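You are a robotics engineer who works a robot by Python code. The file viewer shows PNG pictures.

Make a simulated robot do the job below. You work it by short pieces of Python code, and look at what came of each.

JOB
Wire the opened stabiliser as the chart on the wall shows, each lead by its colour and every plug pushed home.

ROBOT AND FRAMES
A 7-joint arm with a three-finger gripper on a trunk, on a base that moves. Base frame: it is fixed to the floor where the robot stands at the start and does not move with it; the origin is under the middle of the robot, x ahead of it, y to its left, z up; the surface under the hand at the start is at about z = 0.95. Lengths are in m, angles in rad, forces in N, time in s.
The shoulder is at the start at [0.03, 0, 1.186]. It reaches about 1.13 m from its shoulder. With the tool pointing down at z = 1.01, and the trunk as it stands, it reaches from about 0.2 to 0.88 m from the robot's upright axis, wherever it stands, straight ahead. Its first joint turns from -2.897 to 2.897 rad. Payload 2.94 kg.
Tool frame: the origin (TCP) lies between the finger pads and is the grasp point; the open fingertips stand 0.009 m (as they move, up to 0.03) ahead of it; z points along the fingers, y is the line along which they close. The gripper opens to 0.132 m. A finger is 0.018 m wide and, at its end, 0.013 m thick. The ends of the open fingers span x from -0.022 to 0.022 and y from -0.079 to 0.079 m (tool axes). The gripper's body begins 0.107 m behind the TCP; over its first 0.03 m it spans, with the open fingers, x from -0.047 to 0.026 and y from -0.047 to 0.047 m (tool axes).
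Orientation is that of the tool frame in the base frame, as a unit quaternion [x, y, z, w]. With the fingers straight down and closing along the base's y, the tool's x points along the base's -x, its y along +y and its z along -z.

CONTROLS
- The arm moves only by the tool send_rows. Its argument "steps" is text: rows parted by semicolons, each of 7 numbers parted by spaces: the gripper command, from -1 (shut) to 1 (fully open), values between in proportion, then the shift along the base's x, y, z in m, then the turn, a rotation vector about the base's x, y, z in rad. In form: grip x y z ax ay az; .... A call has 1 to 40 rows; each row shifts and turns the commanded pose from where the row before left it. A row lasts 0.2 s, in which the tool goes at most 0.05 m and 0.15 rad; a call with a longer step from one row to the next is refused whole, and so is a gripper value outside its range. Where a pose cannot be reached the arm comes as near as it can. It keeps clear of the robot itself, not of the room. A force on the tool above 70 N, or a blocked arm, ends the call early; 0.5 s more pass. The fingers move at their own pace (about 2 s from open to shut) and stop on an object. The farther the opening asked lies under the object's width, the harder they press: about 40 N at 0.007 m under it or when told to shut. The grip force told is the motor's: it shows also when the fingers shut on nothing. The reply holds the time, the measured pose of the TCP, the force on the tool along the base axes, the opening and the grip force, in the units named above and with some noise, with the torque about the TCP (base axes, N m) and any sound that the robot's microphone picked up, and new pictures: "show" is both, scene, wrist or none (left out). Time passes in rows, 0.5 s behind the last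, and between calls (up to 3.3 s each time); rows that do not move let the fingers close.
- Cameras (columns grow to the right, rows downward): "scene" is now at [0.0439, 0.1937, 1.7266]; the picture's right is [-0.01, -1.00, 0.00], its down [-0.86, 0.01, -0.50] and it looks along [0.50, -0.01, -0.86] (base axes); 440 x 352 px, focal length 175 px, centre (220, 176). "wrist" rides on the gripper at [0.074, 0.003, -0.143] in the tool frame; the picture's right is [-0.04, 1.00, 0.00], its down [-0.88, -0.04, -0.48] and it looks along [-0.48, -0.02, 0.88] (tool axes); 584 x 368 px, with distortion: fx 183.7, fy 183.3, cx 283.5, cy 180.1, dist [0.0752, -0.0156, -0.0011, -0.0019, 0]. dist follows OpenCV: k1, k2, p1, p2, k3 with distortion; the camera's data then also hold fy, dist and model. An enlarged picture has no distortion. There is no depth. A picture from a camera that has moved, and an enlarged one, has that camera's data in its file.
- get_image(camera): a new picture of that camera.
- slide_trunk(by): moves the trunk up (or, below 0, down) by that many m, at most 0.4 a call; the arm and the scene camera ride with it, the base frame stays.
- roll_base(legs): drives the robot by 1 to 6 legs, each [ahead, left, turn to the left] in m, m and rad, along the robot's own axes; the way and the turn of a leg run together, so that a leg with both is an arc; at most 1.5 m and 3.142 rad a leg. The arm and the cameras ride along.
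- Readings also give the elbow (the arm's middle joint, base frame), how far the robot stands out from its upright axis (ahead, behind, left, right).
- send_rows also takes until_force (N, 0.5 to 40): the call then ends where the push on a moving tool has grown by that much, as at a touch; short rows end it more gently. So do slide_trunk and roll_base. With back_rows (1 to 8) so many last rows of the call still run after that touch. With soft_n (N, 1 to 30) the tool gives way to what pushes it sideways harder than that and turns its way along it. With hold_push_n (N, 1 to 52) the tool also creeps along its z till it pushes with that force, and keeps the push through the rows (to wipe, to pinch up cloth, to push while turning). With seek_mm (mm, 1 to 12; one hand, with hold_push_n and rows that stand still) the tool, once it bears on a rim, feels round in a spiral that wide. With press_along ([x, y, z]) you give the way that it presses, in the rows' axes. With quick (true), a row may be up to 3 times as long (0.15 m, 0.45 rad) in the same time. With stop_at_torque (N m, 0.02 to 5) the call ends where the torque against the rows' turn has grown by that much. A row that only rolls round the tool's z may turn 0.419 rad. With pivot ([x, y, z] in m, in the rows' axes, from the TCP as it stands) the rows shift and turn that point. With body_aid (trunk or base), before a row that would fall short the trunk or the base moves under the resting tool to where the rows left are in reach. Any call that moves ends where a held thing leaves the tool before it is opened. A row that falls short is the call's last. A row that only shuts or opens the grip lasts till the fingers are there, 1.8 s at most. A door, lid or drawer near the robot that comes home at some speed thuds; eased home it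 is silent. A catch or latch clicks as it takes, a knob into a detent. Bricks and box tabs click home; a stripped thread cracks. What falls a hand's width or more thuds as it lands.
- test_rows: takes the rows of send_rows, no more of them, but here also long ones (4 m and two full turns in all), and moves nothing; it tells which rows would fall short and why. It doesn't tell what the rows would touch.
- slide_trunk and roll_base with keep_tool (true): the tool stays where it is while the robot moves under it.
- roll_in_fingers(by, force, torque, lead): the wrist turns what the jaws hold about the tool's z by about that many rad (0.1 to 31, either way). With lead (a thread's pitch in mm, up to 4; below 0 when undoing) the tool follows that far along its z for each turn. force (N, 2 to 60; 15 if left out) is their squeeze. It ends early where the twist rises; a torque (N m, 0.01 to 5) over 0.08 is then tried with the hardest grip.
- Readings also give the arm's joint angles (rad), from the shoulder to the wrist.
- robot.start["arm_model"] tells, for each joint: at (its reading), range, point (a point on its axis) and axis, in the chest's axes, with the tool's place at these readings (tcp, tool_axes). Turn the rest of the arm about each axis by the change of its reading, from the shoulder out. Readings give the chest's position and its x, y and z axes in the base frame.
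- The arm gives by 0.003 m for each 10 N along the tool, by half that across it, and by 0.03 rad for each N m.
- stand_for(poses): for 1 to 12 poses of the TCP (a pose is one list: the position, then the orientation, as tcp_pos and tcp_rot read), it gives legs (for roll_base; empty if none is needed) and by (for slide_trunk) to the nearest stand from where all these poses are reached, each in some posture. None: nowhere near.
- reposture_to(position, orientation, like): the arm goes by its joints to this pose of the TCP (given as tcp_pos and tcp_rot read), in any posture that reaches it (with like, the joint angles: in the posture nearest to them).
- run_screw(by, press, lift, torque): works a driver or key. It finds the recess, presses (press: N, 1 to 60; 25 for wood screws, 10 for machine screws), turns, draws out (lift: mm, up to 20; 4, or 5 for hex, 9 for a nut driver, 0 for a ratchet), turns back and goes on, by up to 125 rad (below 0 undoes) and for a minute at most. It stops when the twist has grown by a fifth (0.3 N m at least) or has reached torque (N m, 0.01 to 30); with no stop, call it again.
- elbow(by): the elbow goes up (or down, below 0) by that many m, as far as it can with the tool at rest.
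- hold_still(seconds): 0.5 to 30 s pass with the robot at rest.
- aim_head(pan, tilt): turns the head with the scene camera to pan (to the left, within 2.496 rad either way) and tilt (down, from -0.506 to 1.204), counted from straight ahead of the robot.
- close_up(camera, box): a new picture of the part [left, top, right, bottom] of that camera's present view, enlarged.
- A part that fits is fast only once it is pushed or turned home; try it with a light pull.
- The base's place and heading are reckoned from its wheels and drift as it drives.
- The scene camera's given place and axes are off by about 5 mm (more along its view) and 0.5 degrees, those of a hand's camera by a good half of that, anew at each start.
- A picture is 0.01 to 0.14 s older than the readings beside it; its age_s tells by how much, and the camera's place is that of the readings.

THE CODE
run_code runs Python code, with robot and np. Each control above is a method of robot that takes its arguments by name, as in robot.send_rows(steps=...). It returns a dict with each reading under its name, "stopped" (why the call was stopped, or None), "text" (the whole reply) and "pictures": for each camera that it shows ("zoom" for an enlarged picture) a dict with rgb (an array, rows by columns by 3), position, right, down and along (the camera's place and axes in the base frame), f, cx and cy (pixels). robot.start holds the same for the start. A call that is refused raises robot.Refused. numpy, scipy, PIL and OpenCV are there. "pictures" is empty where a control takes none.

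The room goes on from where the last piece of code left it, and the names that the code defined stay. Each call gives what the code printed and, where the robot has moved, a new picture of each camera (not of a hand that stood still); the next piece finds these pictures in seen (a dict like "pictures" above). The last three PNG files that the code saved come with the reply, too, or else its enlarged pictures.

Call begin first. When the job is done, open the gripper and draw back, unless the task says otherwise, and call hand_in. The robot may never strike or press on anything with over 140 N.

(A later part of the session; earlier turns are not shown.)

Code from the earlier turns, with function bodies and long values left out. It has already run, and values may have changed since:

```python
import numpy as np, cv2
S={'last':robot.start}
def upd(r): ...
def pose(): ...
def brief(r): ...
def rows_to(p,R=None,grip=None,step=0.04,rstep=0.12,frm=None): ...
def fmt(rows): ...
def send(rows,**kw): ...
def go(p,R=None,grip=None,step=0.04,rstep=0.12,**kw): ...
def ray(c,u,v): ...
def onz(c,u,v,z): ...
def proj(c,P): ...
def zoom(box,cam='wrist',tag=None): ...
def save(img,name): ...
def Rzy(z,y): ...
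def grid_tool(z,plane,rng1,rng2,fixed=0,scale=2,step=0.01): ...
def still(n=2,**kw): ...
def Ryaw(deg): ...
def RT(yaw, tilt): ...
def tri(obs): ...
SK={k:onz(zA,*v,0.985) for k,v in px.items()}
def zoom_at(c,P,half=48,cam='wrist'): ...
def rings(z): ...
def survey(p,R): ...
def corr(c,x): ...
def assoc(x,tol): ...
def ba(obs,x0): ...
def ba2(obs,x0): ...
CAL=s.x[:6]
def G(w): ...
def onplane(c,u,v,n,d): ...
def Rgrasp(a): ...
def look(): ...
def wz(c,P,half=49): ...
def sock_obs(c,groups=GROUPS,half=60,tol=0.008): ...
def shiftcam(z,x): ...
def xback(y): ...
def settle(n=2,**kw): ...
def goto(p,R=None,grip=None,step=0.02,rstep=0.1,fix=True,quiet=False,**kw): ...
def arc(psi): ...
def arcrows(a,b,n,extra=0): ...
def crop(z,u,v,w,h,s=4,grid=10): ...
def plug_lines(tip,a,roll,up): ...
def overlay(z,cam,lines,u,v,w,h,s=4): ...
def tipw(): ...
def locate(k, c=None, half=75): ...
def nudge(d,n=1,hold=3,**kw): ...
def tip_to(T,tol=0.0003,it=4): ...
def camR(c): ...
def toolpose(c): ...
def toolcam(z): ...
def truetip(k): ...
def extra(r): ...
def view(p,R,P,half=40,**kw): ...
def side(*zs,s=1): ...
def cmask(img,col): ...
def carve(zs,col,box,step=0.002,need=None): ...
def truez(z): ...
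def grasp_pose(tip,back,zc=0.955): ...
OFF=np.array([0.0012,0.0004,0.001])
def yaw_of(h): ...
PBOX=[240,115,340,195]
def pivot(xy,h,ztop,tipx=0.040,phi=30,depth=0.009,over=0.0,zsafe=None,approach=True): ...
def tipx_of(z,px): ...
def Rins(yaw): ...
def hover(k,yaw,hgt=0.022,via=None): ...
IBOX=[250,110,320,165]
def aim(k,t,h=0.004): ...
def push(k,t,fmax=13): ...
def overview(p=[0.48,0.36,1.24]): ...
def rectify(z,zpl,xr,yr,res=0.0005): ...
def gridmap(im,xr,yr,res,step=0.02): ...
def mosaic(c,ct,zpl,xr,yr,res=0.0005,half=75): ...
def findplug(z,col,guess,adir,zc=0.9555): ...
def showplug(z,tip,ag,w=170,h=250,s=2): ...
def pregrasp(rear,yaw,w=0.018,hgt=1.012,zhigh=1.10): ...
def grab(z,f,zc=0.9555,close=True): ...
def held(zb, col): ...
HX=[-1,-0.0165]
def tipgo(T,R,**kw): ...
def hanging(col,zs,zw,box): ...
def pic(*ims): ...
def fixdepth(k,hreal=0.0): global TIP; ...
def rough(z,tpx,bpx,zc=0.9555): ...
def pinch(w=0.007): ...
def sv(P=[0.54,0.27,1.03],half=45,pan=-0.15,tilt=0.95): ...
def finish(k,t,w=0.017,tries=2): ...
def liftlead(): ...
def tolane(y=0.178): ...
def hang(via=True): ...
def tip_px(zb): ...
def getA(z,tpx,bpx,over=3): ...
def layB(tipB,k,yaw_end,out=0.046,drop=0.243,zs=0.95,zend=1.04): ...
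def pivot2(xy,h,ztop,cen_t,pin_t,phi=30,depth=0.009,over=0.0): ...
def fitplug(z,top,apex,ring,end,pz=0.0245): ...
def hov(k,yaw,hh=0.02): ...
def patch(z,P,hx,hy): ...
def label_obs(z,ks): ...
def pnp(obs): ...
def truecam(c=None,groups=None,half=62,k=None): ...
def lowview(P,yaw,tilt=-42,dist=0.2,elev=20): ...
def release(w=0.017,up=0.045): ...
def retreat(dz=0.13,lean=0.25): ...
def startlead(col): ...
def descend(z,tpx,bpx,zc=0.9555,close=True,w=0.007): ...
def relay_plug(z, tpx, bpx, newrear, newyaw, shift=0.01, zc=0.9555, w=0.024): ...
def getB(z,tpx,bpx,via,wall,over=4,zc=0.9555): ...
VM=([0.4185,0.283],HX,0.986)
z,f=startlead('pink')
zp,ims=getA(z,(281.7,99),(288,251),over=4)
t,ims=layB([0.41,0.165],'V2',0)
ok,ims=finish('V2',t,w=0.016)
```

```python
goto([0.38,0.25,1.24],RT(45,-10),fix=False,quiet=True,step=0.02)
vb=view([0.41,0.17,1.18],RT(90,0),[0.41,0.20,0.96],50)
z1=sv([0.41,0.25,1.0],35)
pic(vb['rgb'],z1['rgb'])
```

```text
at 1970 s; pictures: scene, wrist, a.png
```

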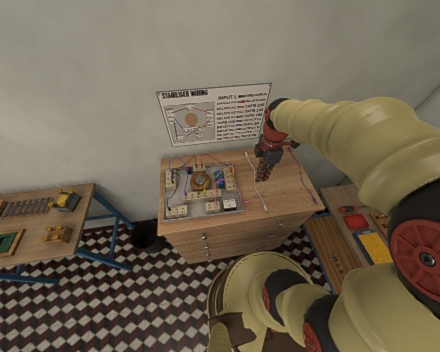

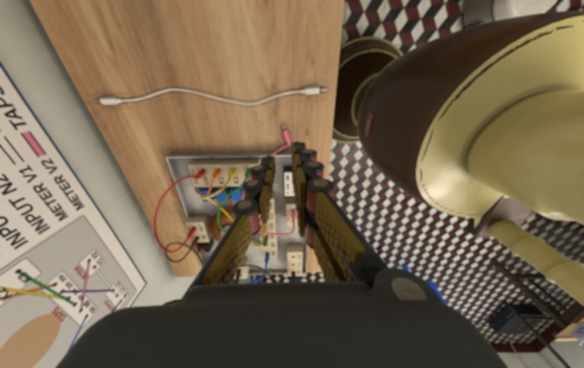

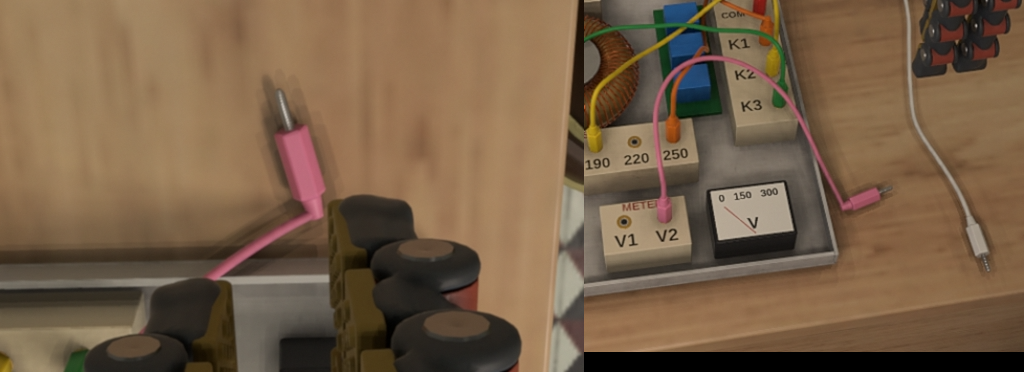

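```python
rear,yw,ag=rough(vb,(279,89),(317,217)); print(rear)
# cable points by epipolar match
sc_pts=[(845-584,205),(830-584,170),(815-584,140),(800-584,110),(780-584,82),(750-584,64),(715-584,58),(680-584,70),(662-584,100),(657-584,140),(660-584,180)]
for q in [(290,226),(250,248),(212,277)]:
    best=[]
    for zz in np.arange(0.955,1.15,0.002):
        P=onz(vb,*q,zz); u=np.array(proj(z1,P))[:2]
        pts=np.array(sc_pts,float); 
        dm=min(np.linalg.norm(u-(pts[i]+np.clip(np.dot(u-pts[i],pts[i+1]-pts[i])/np.dot(pts[i+1]-pts[i],pts[i+1]-pts[i]),0,1)*(pts[i+1]-pts[i]))) for i in range(len(pts)-1))
        best.append((dm,zz,P))
    best.sort(key=lambda x:x[0]); print(q,round(best[0][0],1),best[0][2].round(3))
```

```text
tip [0.4139 0.1686 0.9555] len 0.0454 yaw 104.5
[0.40442678 0.20534557 0.9555    ]
(290, 226) 3.8 [0.412 0.216 0.955]
(250, 248) 0.3 [0.426 0.222 0.959]
(212, 277) 0.7 [0.44  0.228 0.969]
at 1970 s; pictures: none, as the robot has not moved
```

```python
z=pregrasp(rear+ag*0.010,yw,0.022,hgt=1.014,zhigh=1.12)
pic(crop(z,285,190,260,300,2), sv([0.41,0.22,1.0],30)['rgb'])
```

```text
at 1976 s; pictures: scene, wrist, a.png
```

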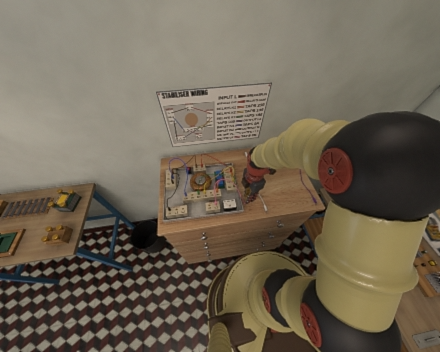

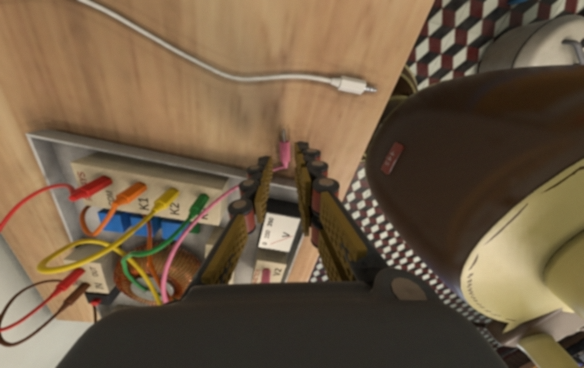

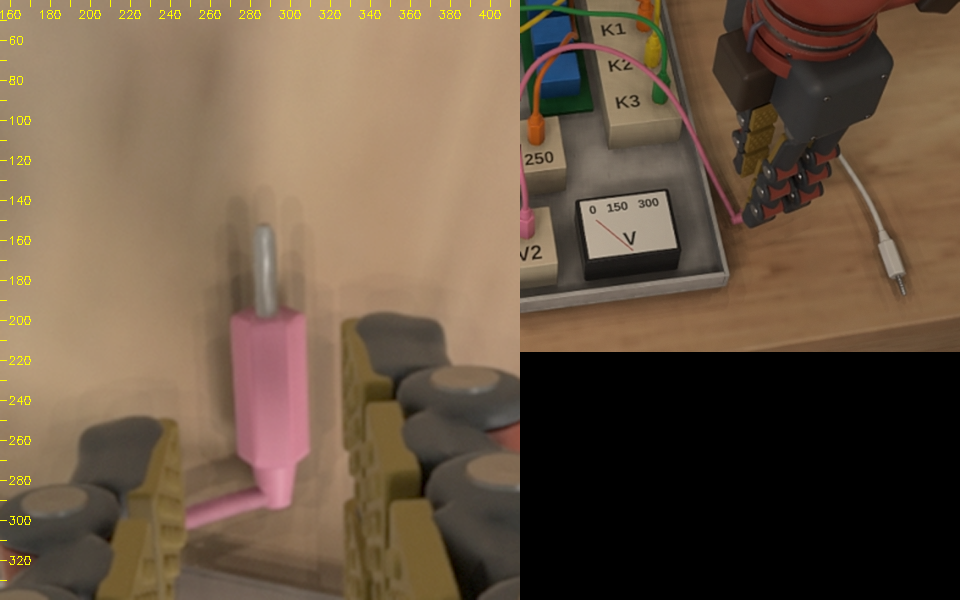

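```python
za,z=relay_plug(z,(287,152),(295,293),[0.398,0.192],58,w=0.022)
pic(crop(za,285,190,200,300,2), crop(z,285,190,260,300,2) if z else za['rgb'], sv([0.41,0.22,1.0],30)['rgb'])
```

```text
len 0.046 d [-0.0024  0.0019 -0.0341] rv [ 0.001 -0.002  0.02 ]
touch True [0.4055, 0.1982, 0.979] 0.9788
w 0.0118 16.7
True [0.3948, 0.186, 0.9796]
at 1995 s; pictures: scene, wrist, a.png
```

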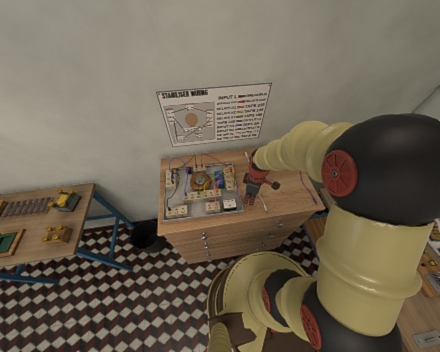

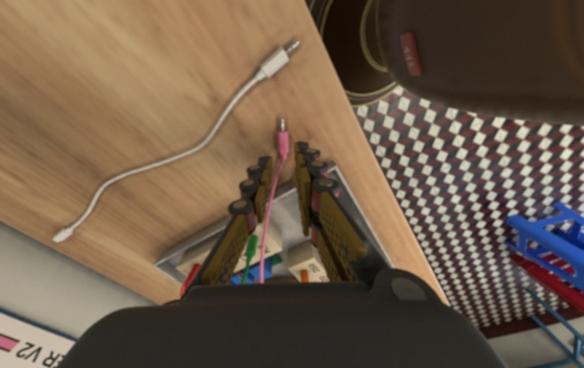

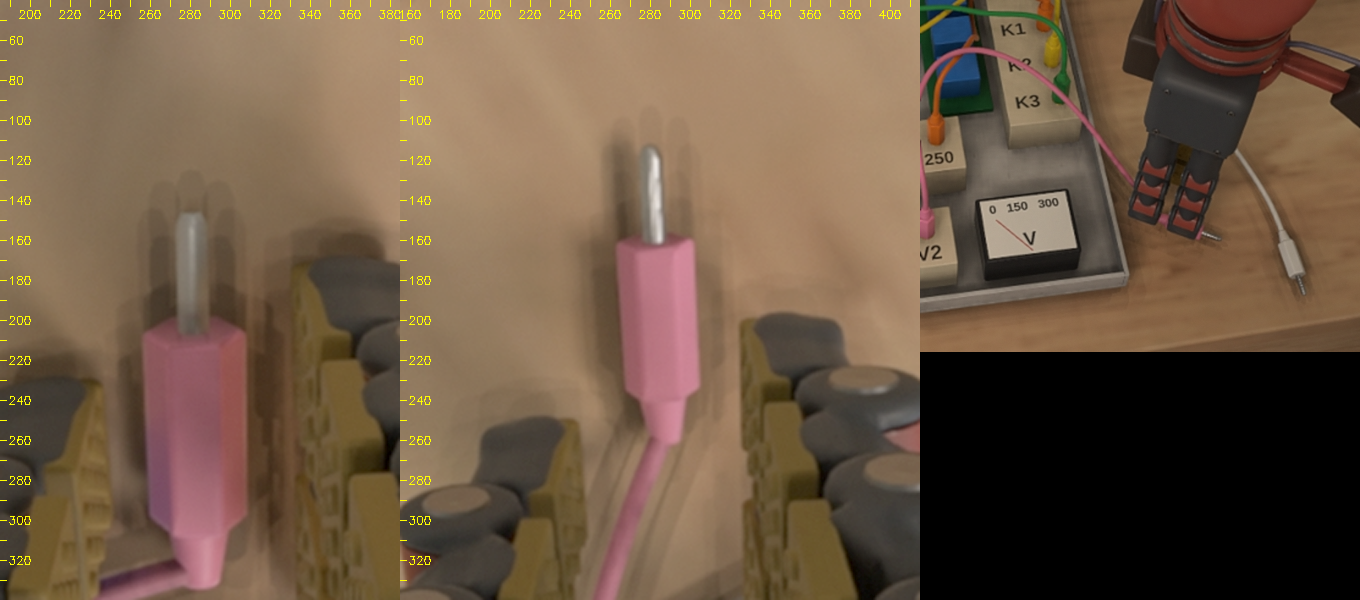

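```python
print(VM)
via=[([0.398,0.192,1.03],RT(58,0)),([0.40,0.22,1.07],RT(30,-10)),([0.42,0.27,1.07],RT(0,-25))]
zp,ims=getB(z,(280.5,112),(289,261),via,VM,over=4); pic(*ims,sv([0.43,0.32,1.02],40)['rgb'])
```

```text
([0.4185, 0.283], [-1, -0.0165], 0.986)
len 0.0456 d [-0.     0.001 -0.032] rv [-0.003  0.001  0.017]
touch True [0.3988, 0.1948, 0.9785] 0.9788
t 2002.4 pos [0.4005, 0.1933, 0.9976] rot [-0.493, 0.87, 0.004, 0.001] F [1.0, -0.3, 0.0] T [-0.01, 0.02, -0.03] w 0.0117 ff 18.8 stop None
tip row 95 0.039894419819681275 0.0117
end of arc [2.89, 0.27, -0.07] 0.01 15.1
t 2020.7 pos [0.4156, 0.2829, 1.0686] rot [-0.005, 0.965, 0.001, 0.261] F [0.5, 0.1, 0.5] T [-0.01, -0.03, -0.01] w 0.01 ff 15.9 stop None
at 2022 s; pictures: scene, wrist, a.png
```

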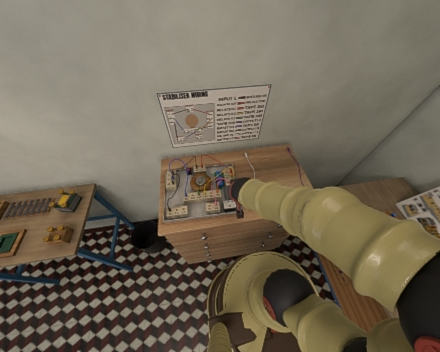

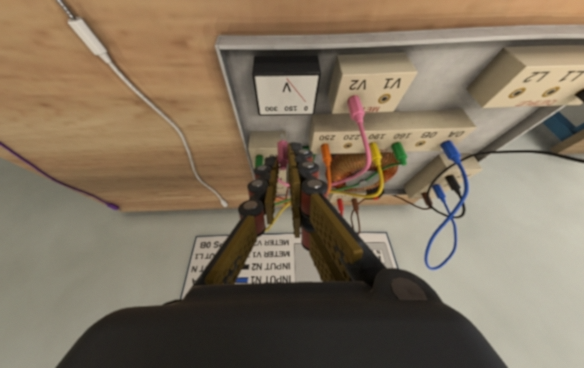

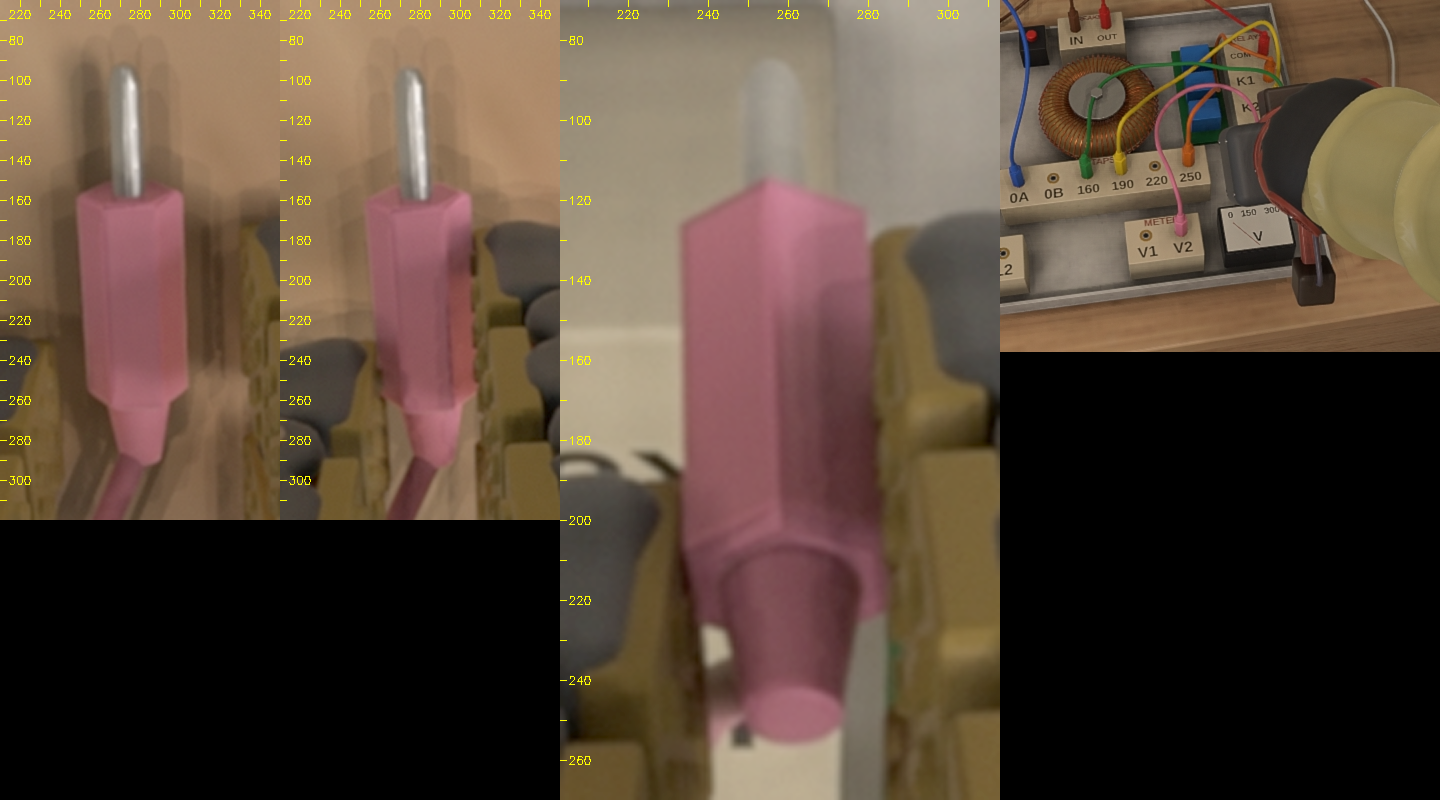

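```python
TIP,a=fitplug(zp,(256,84.5),(256,114.5),(260.5,220),(261.5,249))
r=tipgo([0.41,0.275,1.05],Rins(0),step=0.008,until_force=3); print(r['stopped'])
r=tipgo([0.33,0.28,1.05],Rins(0),step=0.008,until_force=3); print(r['stopped'])
z2=corr(zoom([120,60,480,330]),CAL)
p,R=pose()
T=np.array([0.24,0.40,1.03])+OFF-R.apply(TIP); d=T-p
print(robot.test_rows(steps=f"{S['grip']} {d[0]} {d[1]} {d[2]} 0 0 0")['text'])
pic(z2['rgb'],sv([0.40,0.32,1.02],45)['rgb'])
```

```text
pinch [ 6.8 -0.9 24.6] alpha [28.6 -0.8] tip [23.1 -1.4 54.5] res 1.2
None
None
every row is in reach
at 2030 s; pictures: scene, wrist, a.png
```

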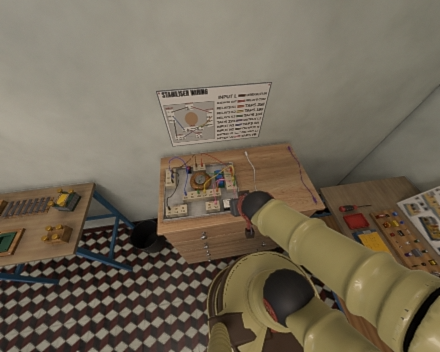

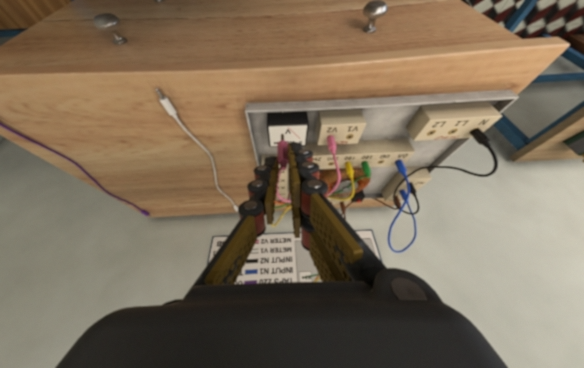

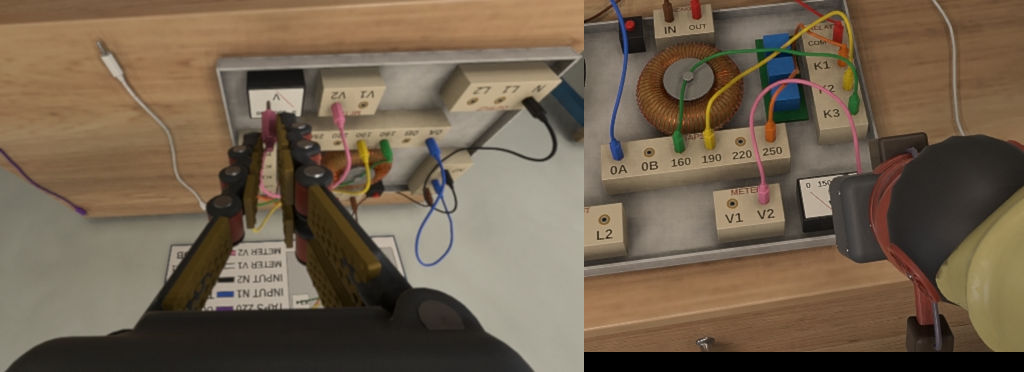

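```python
def tt(T,R):
    p,R0=pose(); d=np.array(T)+OFF-R.apply(TIP)-p; rv=(R*R0.inv()).as_rotvec()
    return robot.test_rows(steps=f"{S['grip']} {d[0]} {d[1]} {d[2]} {rv[0]} {rv[1]} {rv[2]}")['text']
print(tt([0.24,0.32,1.02],Rins(0))); print(tt([0.21,0.42,1.02],Rins(0)))
r=tipgo([0.25,0.33,1.02],Rins(0),step=0.008,until_force=2.5); print(r['stopped'],r['tcp_pos'])
z2=corr(zoom([120,60,480,330]),CAL)
pic(z2['rgb'],sv([0.36,0.34,1.02],50)['rgb'])
```

```text
every row is in reach
every row is in reach
None [0.2463, 0.3331, 1.0792]
at 2036 s; pictures: scene, wrist, a.png
```

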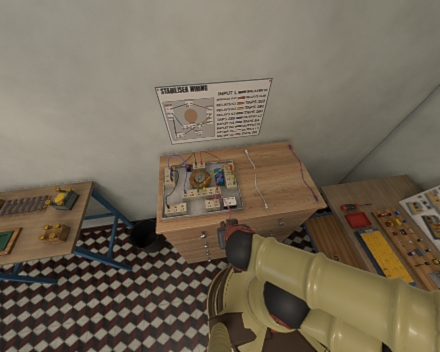

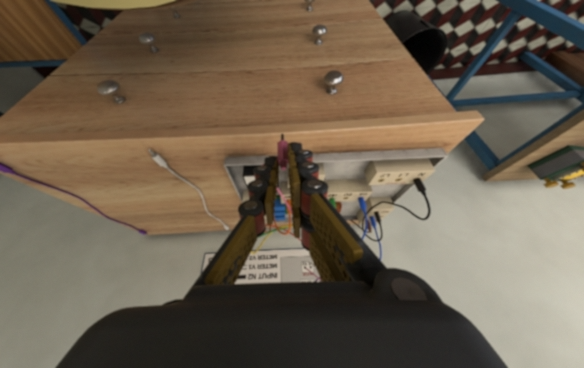

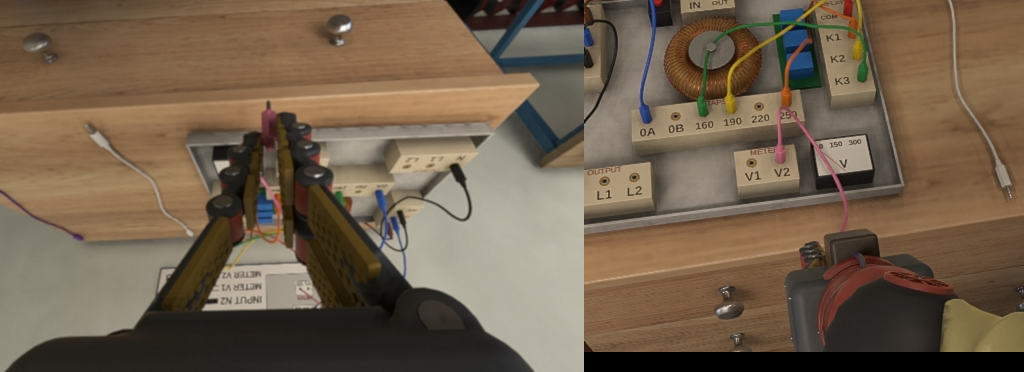

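```python
for T in ([0.25,0.42,1.01],[0.31,0.445,0.995],[0.38,0.445,0.995]):
    r=tipgo(T,Rins(0),step=0.008,until_force=2.5); print(r['stopped'],r['tcp_pos'])
    if r['stopped']: break
z2=corr(zoom([120,20,440,280]),CAL)
pic(z2['rgb'],sv([0.38,0.38,1.02],50)['rgb'])
```

```text
None [0.2449, 0.4189, 1.0715]
None [0.3061, 0.4459, 1.0531]
None [0.3759, 0.4456, 1.0549]
at 2050 s; pictures: scene, wrist, a.png
```

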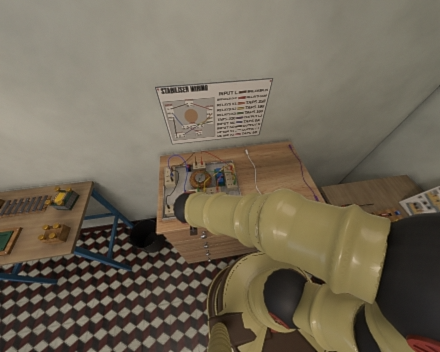

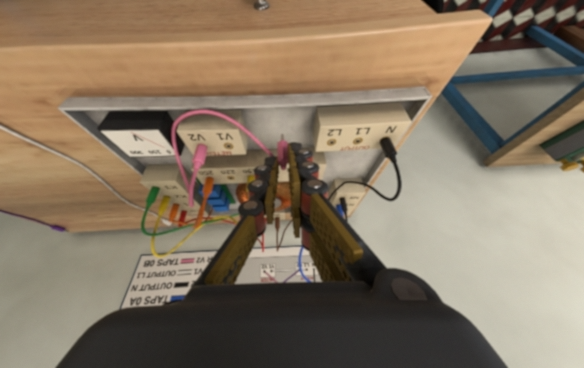

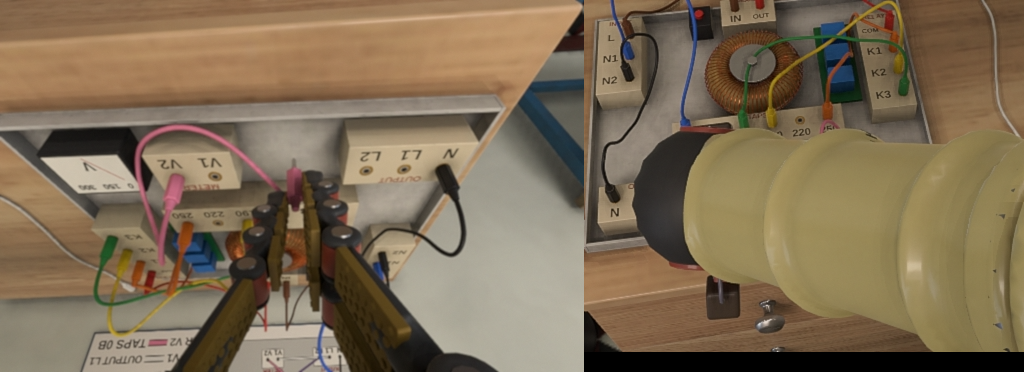

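```python
r=tipgo([0.42,0.452,1.012],Rins(0),step=0.006,until_force=2.5); print(r['stopped'])
t,ims=hov('0B',0); print(t); pic(*ims)
```

```text
None
  true tip 13 [-0.58  0.55 19.4 ] axis [-0.003 -0.    -1.   ]
[0.46673877 0.45549503 1.00939557]
at 2056 s; pictures: scene, wrist, a.png
```

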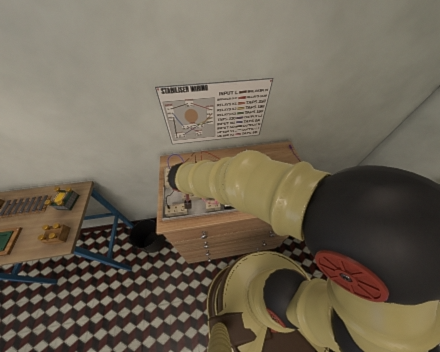

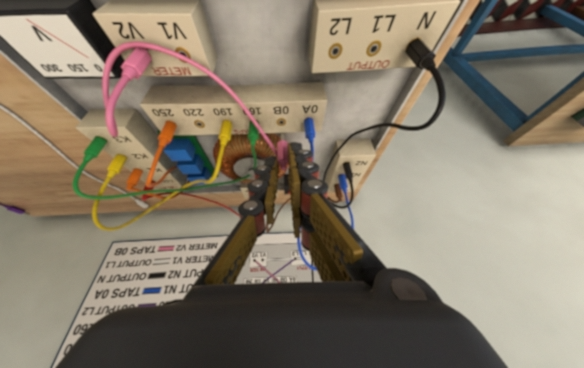

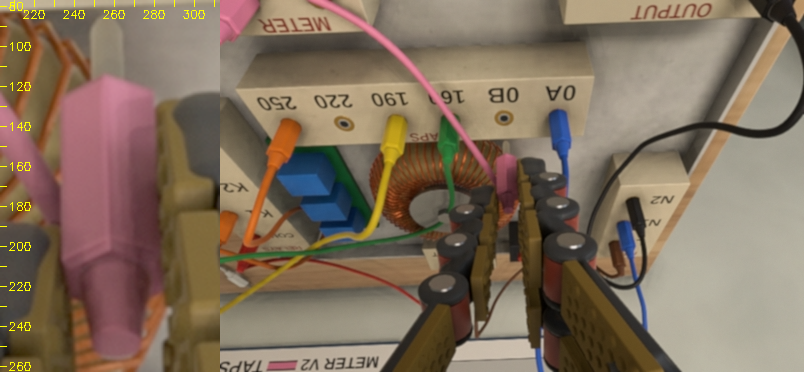

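```python
ok,ims=finish('0B',t,w=0.015); ims.append(corr(zoom([170,40,400,250]),CAL)['rgb']); pic(*ims)
```

```text
true tip 12 [-0.61  0.64  3.62] axis [-0.004 -0.001 -1.   ]
  true tip 12 [-0.83 -0.14  3.87] axis [-0.004 -0.001 -1.   ]
  true tip 13 [0.38 0.31 4.49] axis [-0.003 -0.001 -1.   ]
  depth 4.1 [-0.64, -0.23, 2.72] None
  depth 8.2 [0.45, 1.11, 3.36] []
  depth 7.9 [0.05, -1.19, 5.39] []
  depth 10.9 [-0.38, -1.54, 10.64] []
  depth 14.3 [-2.24, -1.36, 8.86] ['heard: snap']
  depth 13.3 [-0.64, -0.53, 10.14] []
  depth 13.4 [-0.55, -0.72, 15.13] []
HOME
release None [0.4425, 0.4565, 1.0739] [-0.4, 0.9, 0.0] []
at 2078 s; pictures: scene, wrist, a.png
```

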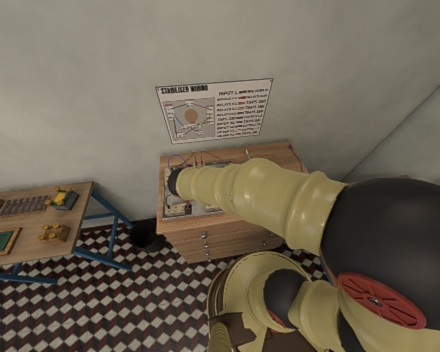

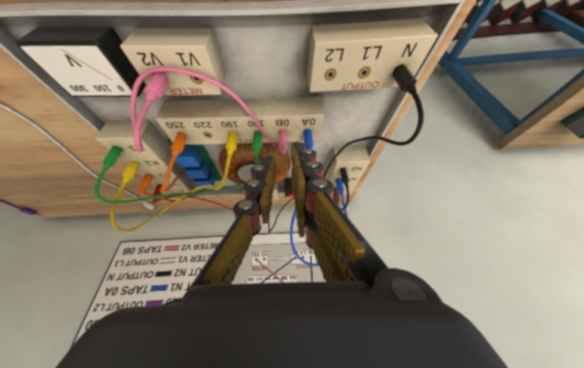

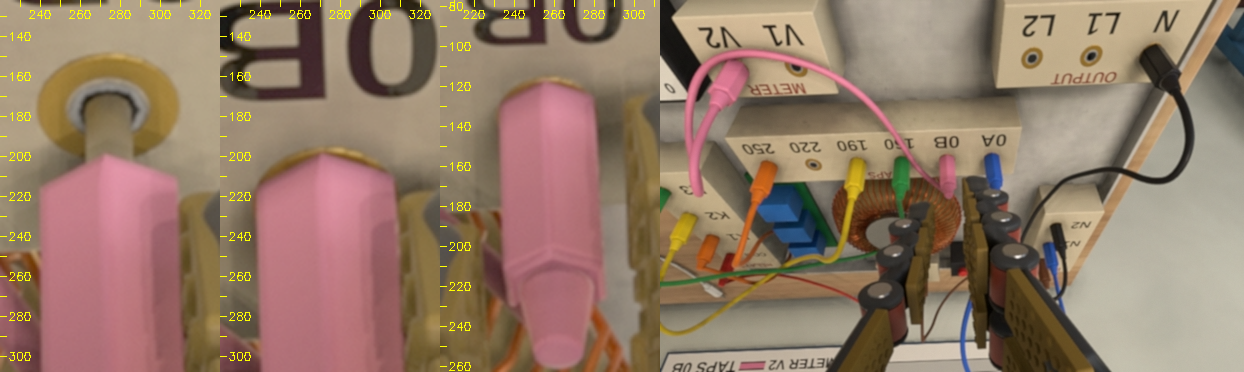

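```python
retreat(0.13,0.2)
za=corr(zoom([150,0,350,150]),CAL)
vb=view([0.40,0.25,1.22],RT(0,-10),[0.40,0.38,1.02],45)
z1=sv([0.41,0.39,1.02],25)
pic(za['rgb'],vb['rgb'],z1['rgb'])
```

```text
retreat None [0.4168, 0.4564, 1.2025] []
at 2089 s; pictures: scene, wrist, a.png
```

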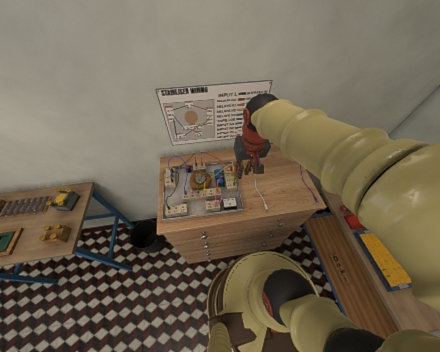

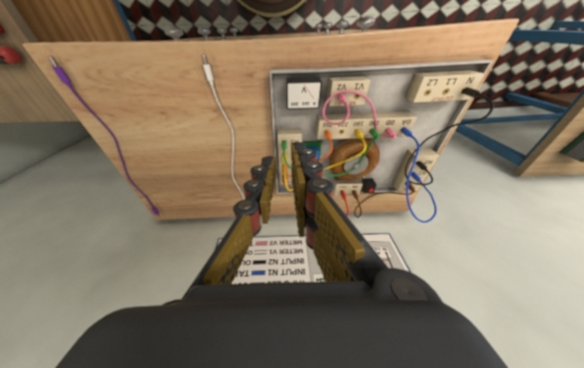

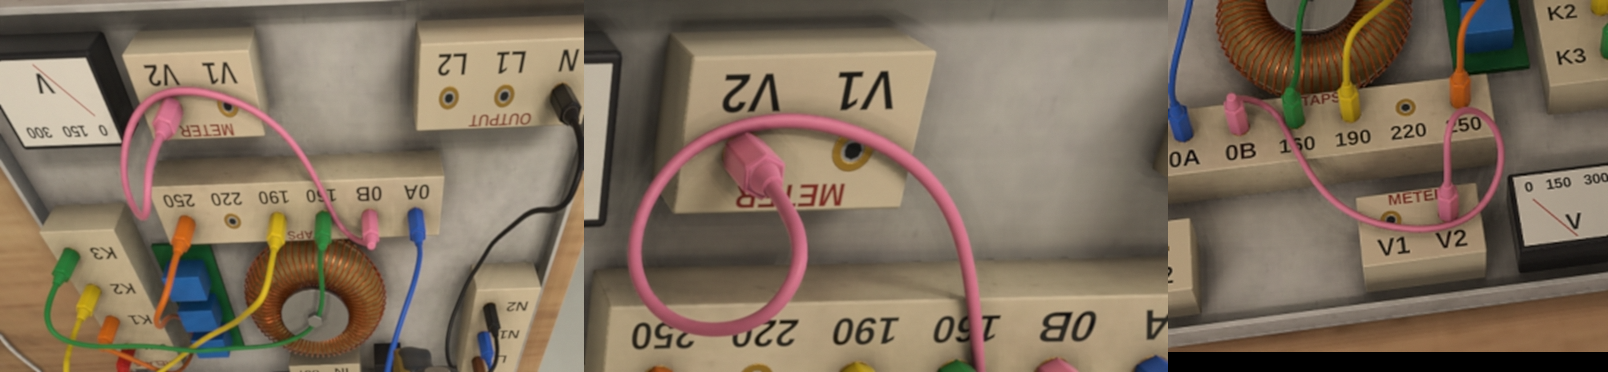

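```python
from scipy import ndimage as ndi
import cv2
def pinkmask(im):
    im=im.astype(float); r,g,b=im[...,0],im[...,1],im[...,2]
    return (r>g*1.3)&(b>g*1.0)&(r>100)
def carve(views,mf,lo,hi,res=0.001):
    xs=[np.arange(lo[i],hi[i],res) for i in range(3)]
    P=np.stack(np.meshgrid(*xs,indexing='ij'),-1).reshape(-1,3); ok=np.ones(len(P),bool)
    for v in views:
        m=ndi.binary_dilation(mf(v['rgb']),iterations=1)
        q=np.array(proj(v,P[ok])); u=np.round(q[:,0]).astype(int); w=np.round(q[:,1]).astype(int)
        ins=(u>=0)&(u<m.shape[1])&(w>=0)&(w<m.shape[0]); o=np.zeros(len(u),bool); o[ins]=m[w[ins],u[ins]]
        idx=np.where(ok)[0]; ok[idx[~o]]=False
    return P[ok]
for v in (za,vb,z1): print(np.round(proj(v,[SK['V1']]),1), v['position'])
Q=carve([za,vb],pinkmask,[0.36,0.30,0.96],[0.48,0.46,1.12])
for y in np.arange(0.32,0.45,0.01):
    s=Q[abs(Q[:,1]-y)<0.0006]
    if len(s):
        from scipy.cluster.hierarchy import fclusterdata
        c=fclusterdata(s,0.003,'distance') if len(s)>1 else np.array([1])
        print(round(y,3),[(s[c==k].mean(0)[[0,2]].round(3).tolist(),int((c==k).sum())) for k in set(c)])
```

```text
[[224.1 105. ]] [0.28494826 0.45951178 1.29131194]
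[[260.5 152.8]] [0.3040811  0.25330123 1.34643974]
[[239.4 213.1]] [0.0334 0.3981 1.7201]
0.32 [([0.42, 1.012], 2)]
0.33 [([0.405, 0.996], 81), ([0.426, 0.974], 185), ([0.428, 1.036], 38), ([0.433, 1.012], 109)]
0.34 [([0.425, 1.048], 72), ([0.403, 0.978], 172)]
0.35 [([0.41, 1.058], 78), ([0.384, 1.026], 2), ([0.397, 0.997], 479), ([0.389, 1.038], 1)]
0.36 [([0.399, 1.002], 33), ([0.388, 1.016], 361)]
0.37 [([0.407, 0.962], 7), ([0.385, 1.064], 266), ([0.391, 0.996], 78), ([0.386, 1.014], 1)]
0.38 [([0.394, 0.994], 56), ([0.39, 1.008], 1)]
0.39 [([0.398, 0.994], 44)]
0.4 [([0.404, 0.994], 45)]
0.41 [([0.413, 0.993], 51)]
0.42 [([0.428, 0.993], 71)]
0.43 [([0.453, 0.993], 71)]
0.44 [([0.449, 1.026], 14)]
at 2089 s; pictures: none, as the robot has not moved
```

```python
z,f=startlead('white'); print(f)
pic(crop(z,285,190,200,260,2))
```

```text
body [0.3608 0.1186] len 24.3 wid 8.7 yaw 1.4
(array([0.3345146 , 0.11794645, 0.9555    ]), array([-0.99970237, -0.02439616,  0.        ]), np.float64(0.0243037458481081), np.float64(0.008664637872230475))
at 2095 s; pictures: scene, wrist, a.png
```

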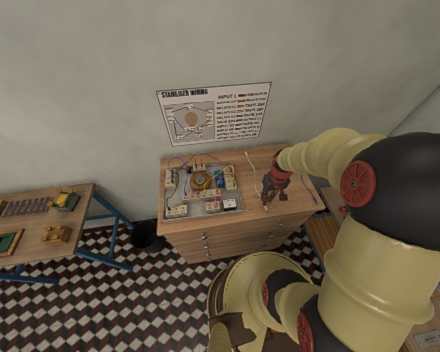

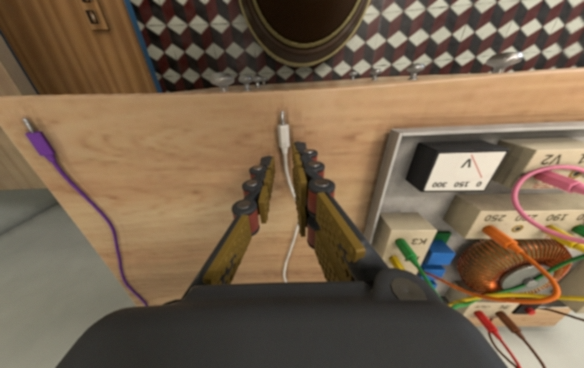

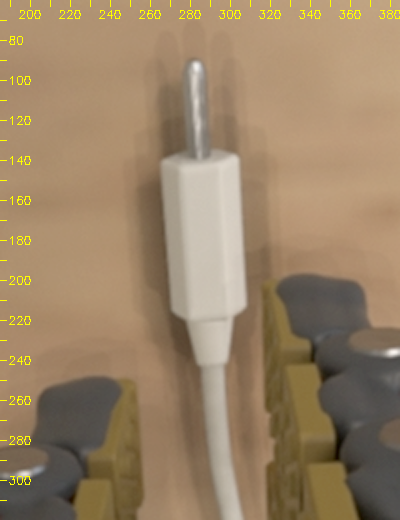

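```python
def getA(z,tpx,bpx,over=3,yv=0.283):
    za,zb=descend(z,tpx,bpx); ims=[crop(za,280,190,140,260,2)]
    if zb is None: return None,ims
    ims.append(crop(zb,280,190,140,260,2))
    v=tip_px(zb); tx=tipx_of(zb,(275.5,v)) if v else None; print('tip row',v,tx,S['last']['grip_width'])
    if tx is None or not(0.038<tx<0.043) or not(0.0095<S['last']['grip_width']<0.0125): return None,ims
    liftlead(); tolane()
    zp=pivot([0.4185,yv],HX,0.986,tipx=tx,depth=0.008,over=over)
    if zp is not None: ims.append(crop(zp,258,170,110,200))
    return zp,ims
zp,ims=getA(z,(282.3,89),(292,242),over=4,yv=0.280); pic(*ims)
```

```text
len 0.0458 d [-0.0054  0.0018 -0.0335] rv [-0.003 -0.001  0.026]
touch True [0.3727, 0.1178, 0.9787] 0.9783
t 2103.5 pos [0.3731, 0.1185, 1.0012] rot [-0.013, 1.0, -0.002, 0.0] F [-0.1, -0.4, -0.7] T [0.01, 0.01, 0.0] w 0.0119 ff 21.2 stop None
tip row 102 0.03846346847785408 0.0119
end of arc [4.16, -1.12, 0.09] 0.0099 18.0
t 2143.5 pos [0.4127, 0.2825, 1.0652] rot [-0.011, 0.966, 0.001, 0.258] F [-0.4, -0.2, 0.1] T [-0.01, 0.0, -0.01] w 0.0099 ff 17.4 stop None
at 2144 s; pictures: scene, wrist, a.png
```

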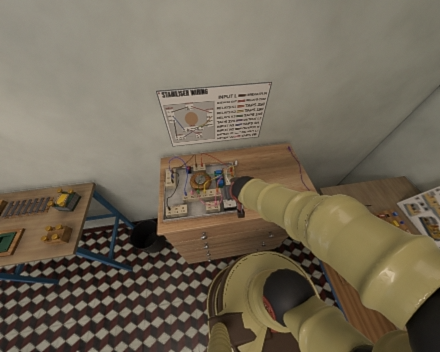

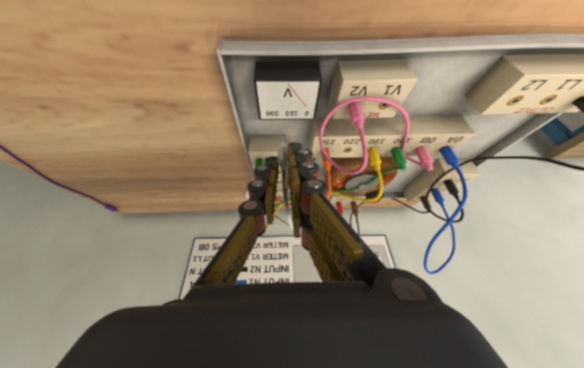

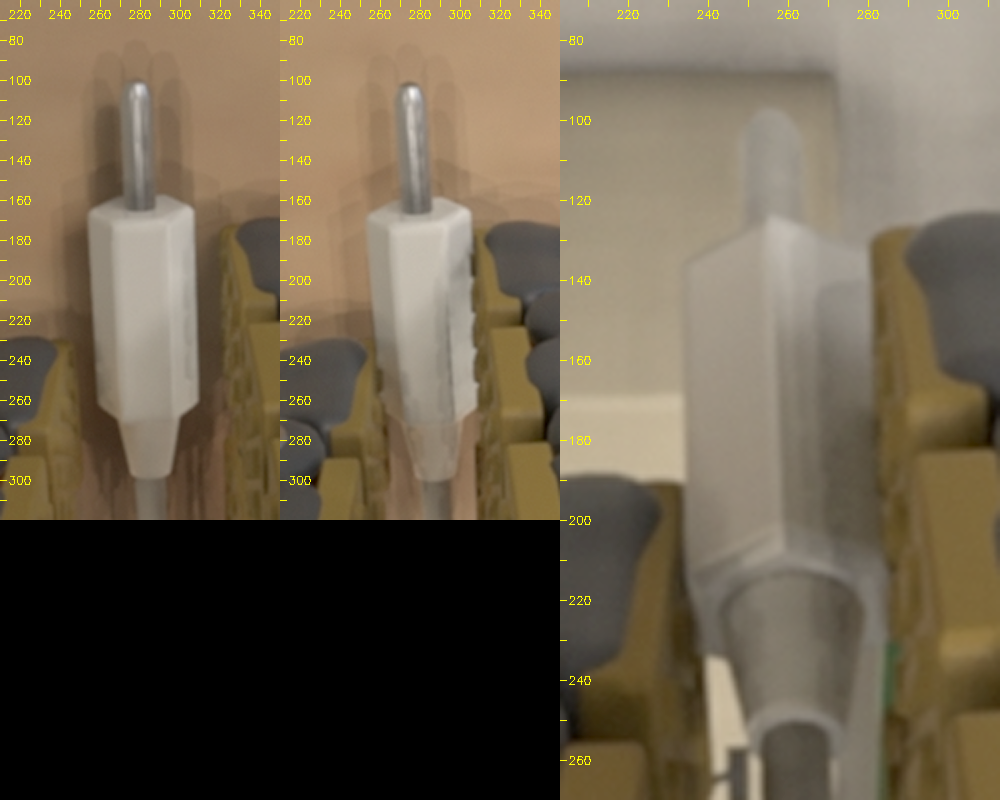

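```python
TIP,a=fitplug(zp,(256.5,97),(256,123.5),(261,227),(262,255.5))
hang()
def lay0(tipB,tgt,out=0.046,drop=0.243,zs=0.95):
    h=np.r_[np.array(tgt)-np.array(tipB),0]; dist=np.linalg.norm(h); h/=dist; yaw=yaw_of(h); print('lay yaw',yaw,'dist',dist)
    R=Rins(yaw); T=np.array([tipB[0],tipB[1],zs+drop])+h*out
    tipgo(T+[0,0,0.08],R,step=0.008); upd(robot.hold_still(seconds=1.5))
    tipgo(T+[0,0,0.004],R,step=0.005)
    tipgo(T+h*0.03+[0,0,-0.004],R,step=0.003)
    tipgo(T+h*0.10+[0,0,-0.04],R,step=0.005)
    return yaw
yaw=lay0([0.395,0.148],[0.38,0.38])
tipgo([0.365,0.345,1.09],Rins(-60),step=0.008,until_force=3)
tipgo([0.372,0.39,1.05],Rins(-20),step=0.008,until_force=3)
tipgo([0.405,0.387,1.02],Rins(0),step=0.006,until_force=3)
t=truetip('V1')
pic(crop(corr(zoom(PBOX),CAL),258,170,110,186,2),corr(zoom([120,40,400,260]),CAL)['rgb'],sv([0.41,0.28,1.02],40)['rgb'])
```

```text
pinch [ 5.2 -0.8 24.5] alpha [26.  -0.9] tip [20.1 -1.4 55. ] res 1.0
lay yaw -86.30068050771281 dist 0.23248440807933768
  true tip 6 [ 4.95  3.85 29.12] axis [ 0.005 -0.005 -1.   ]
at 2182 s; pictures: scene, wrist, a.png
```

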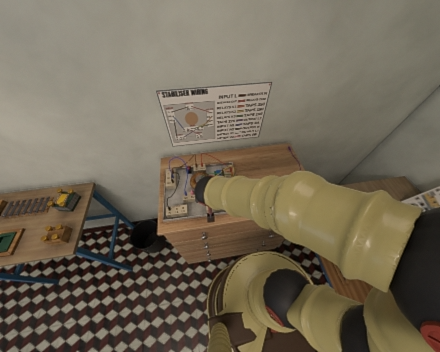

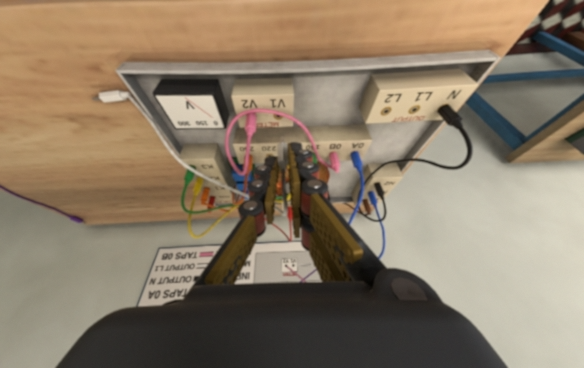

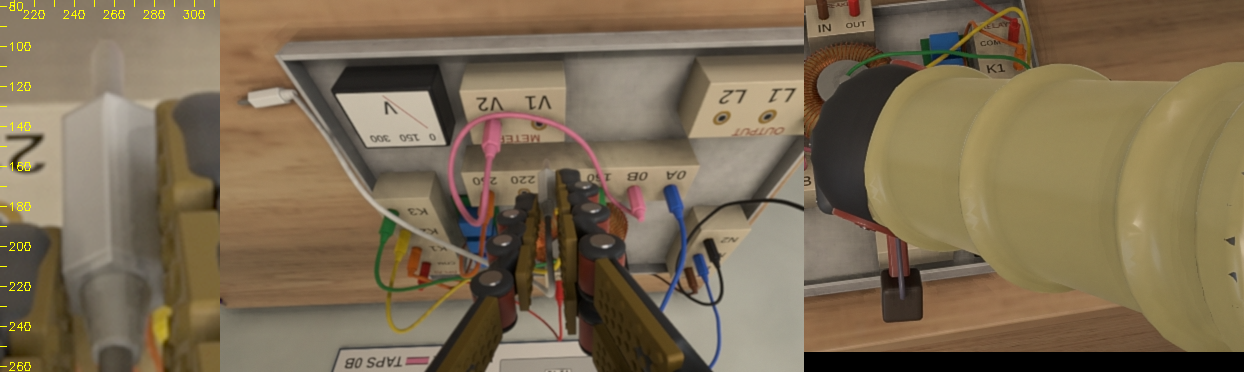

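```python
e=t-np.array([0.405,0.387,1.02]); print(e)
R0=Rins(0)
tipgo(np.array([0.421,0.4035,1.01])-e*0.5,R0,step=0.005,until_force=2.5)
r=tipgo(np.array([0.421,0.4035,0.9865])-e*0.5,R0,step=0.003,until_force=2.5); print(r['stopped'])
i1=corr(zoom([220,70,340,190]),CAL)
if not r['stopped']:
    r=tipgo(np.array([0.380,0.4035,0.9865])-e*0.5,R0,step=0.002,until_force=2.5); print(r['stopped'])
    i2=corr(zoom([200,70,340,210]),CAL)
    r=tipgo(np.array([0.383,0.4035,1.005])-e*0.5,R0,step=0.003,until_force=2.5)
    r=tipgo(SK['V1']+[0,0,0.018],R0,step=0.004,until_force=2.5)
    i3=corr(zoom([220,70,340,190]),CAL)
    pic(i1['rgb'],i2['rgb'],i3['rgb'])
else: pic(i1['rgb'])
```

```text
[ 0.00020307 -0.00195923 -0.00087983]
None
None
at 2197 s; pictures: scene, wrist, a.png
```

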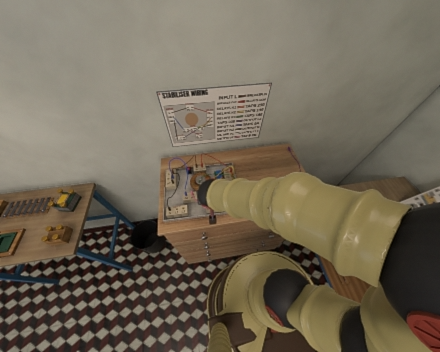

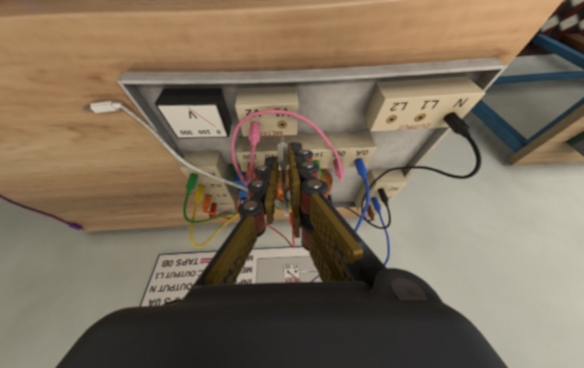

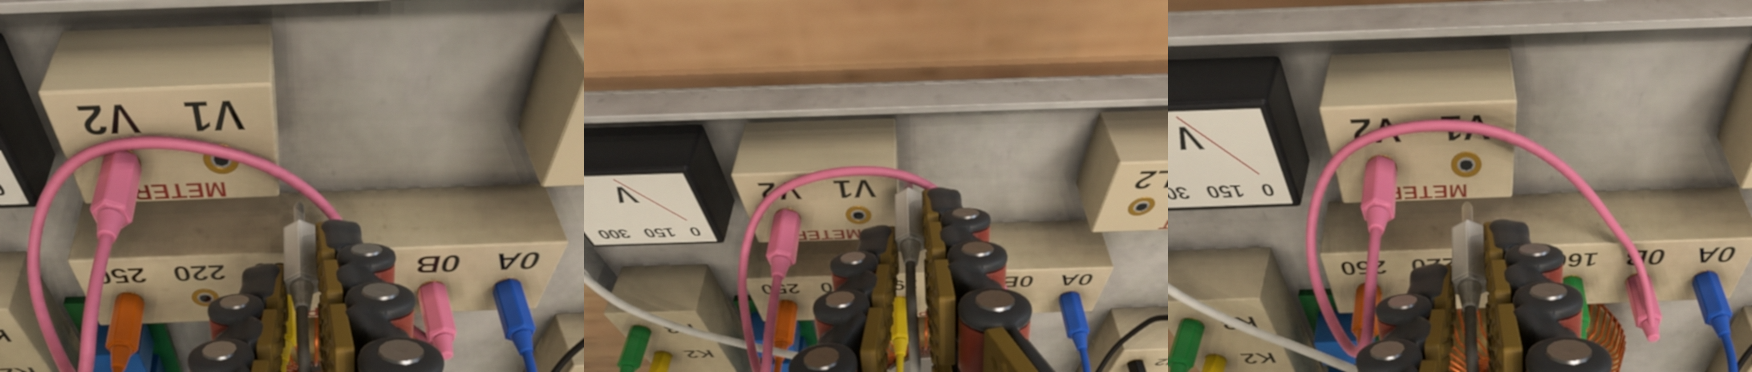

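```python
t=truetip('V1'); print(S['pnp'])
z=corr(zoom(PBOX),CAL)
pic(crop(z,258,170,110,200,3))
```

```text
true tip 3 [ 1.59 -0.38 18.46] axis [-0.005  0.004 -1.   ]
(['0A_l', '250_l', 'V1'], np.float64(0.02))
at 2198 s; pictures: scene, wrist, a.png
```

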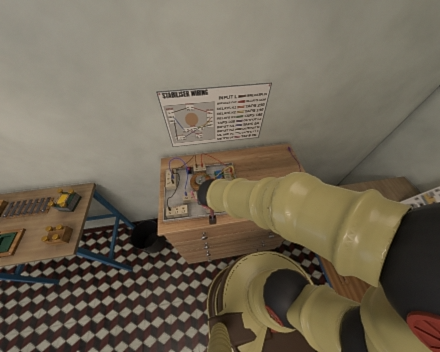

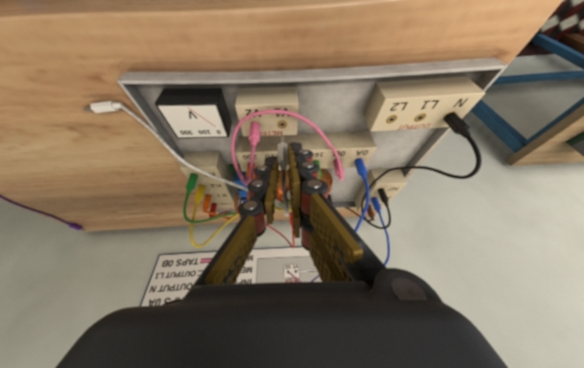

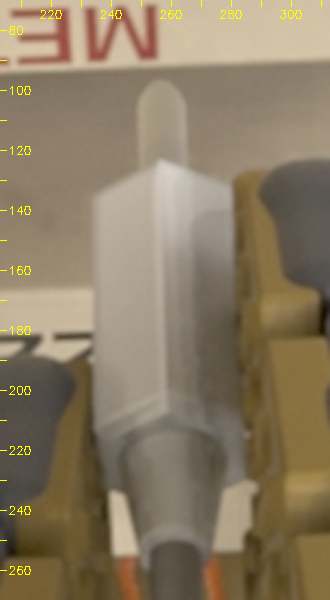

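```python
t=aim('V1',t); print(S['pnp'])
z=corr(zoom(IBOX),CAL); print(pose()[0]+pose()[1].apply(TIP)-OFF-SK['V1'])
pic(crop(z,275,215,110,186,3))
```

```text
(['0A_l', '250_l', 'V1'], np.float64(0.02))
[-0.00102106 -0.00079326  0.00206906]
at 2200 s; pictures: scene, wrist, a.png
```

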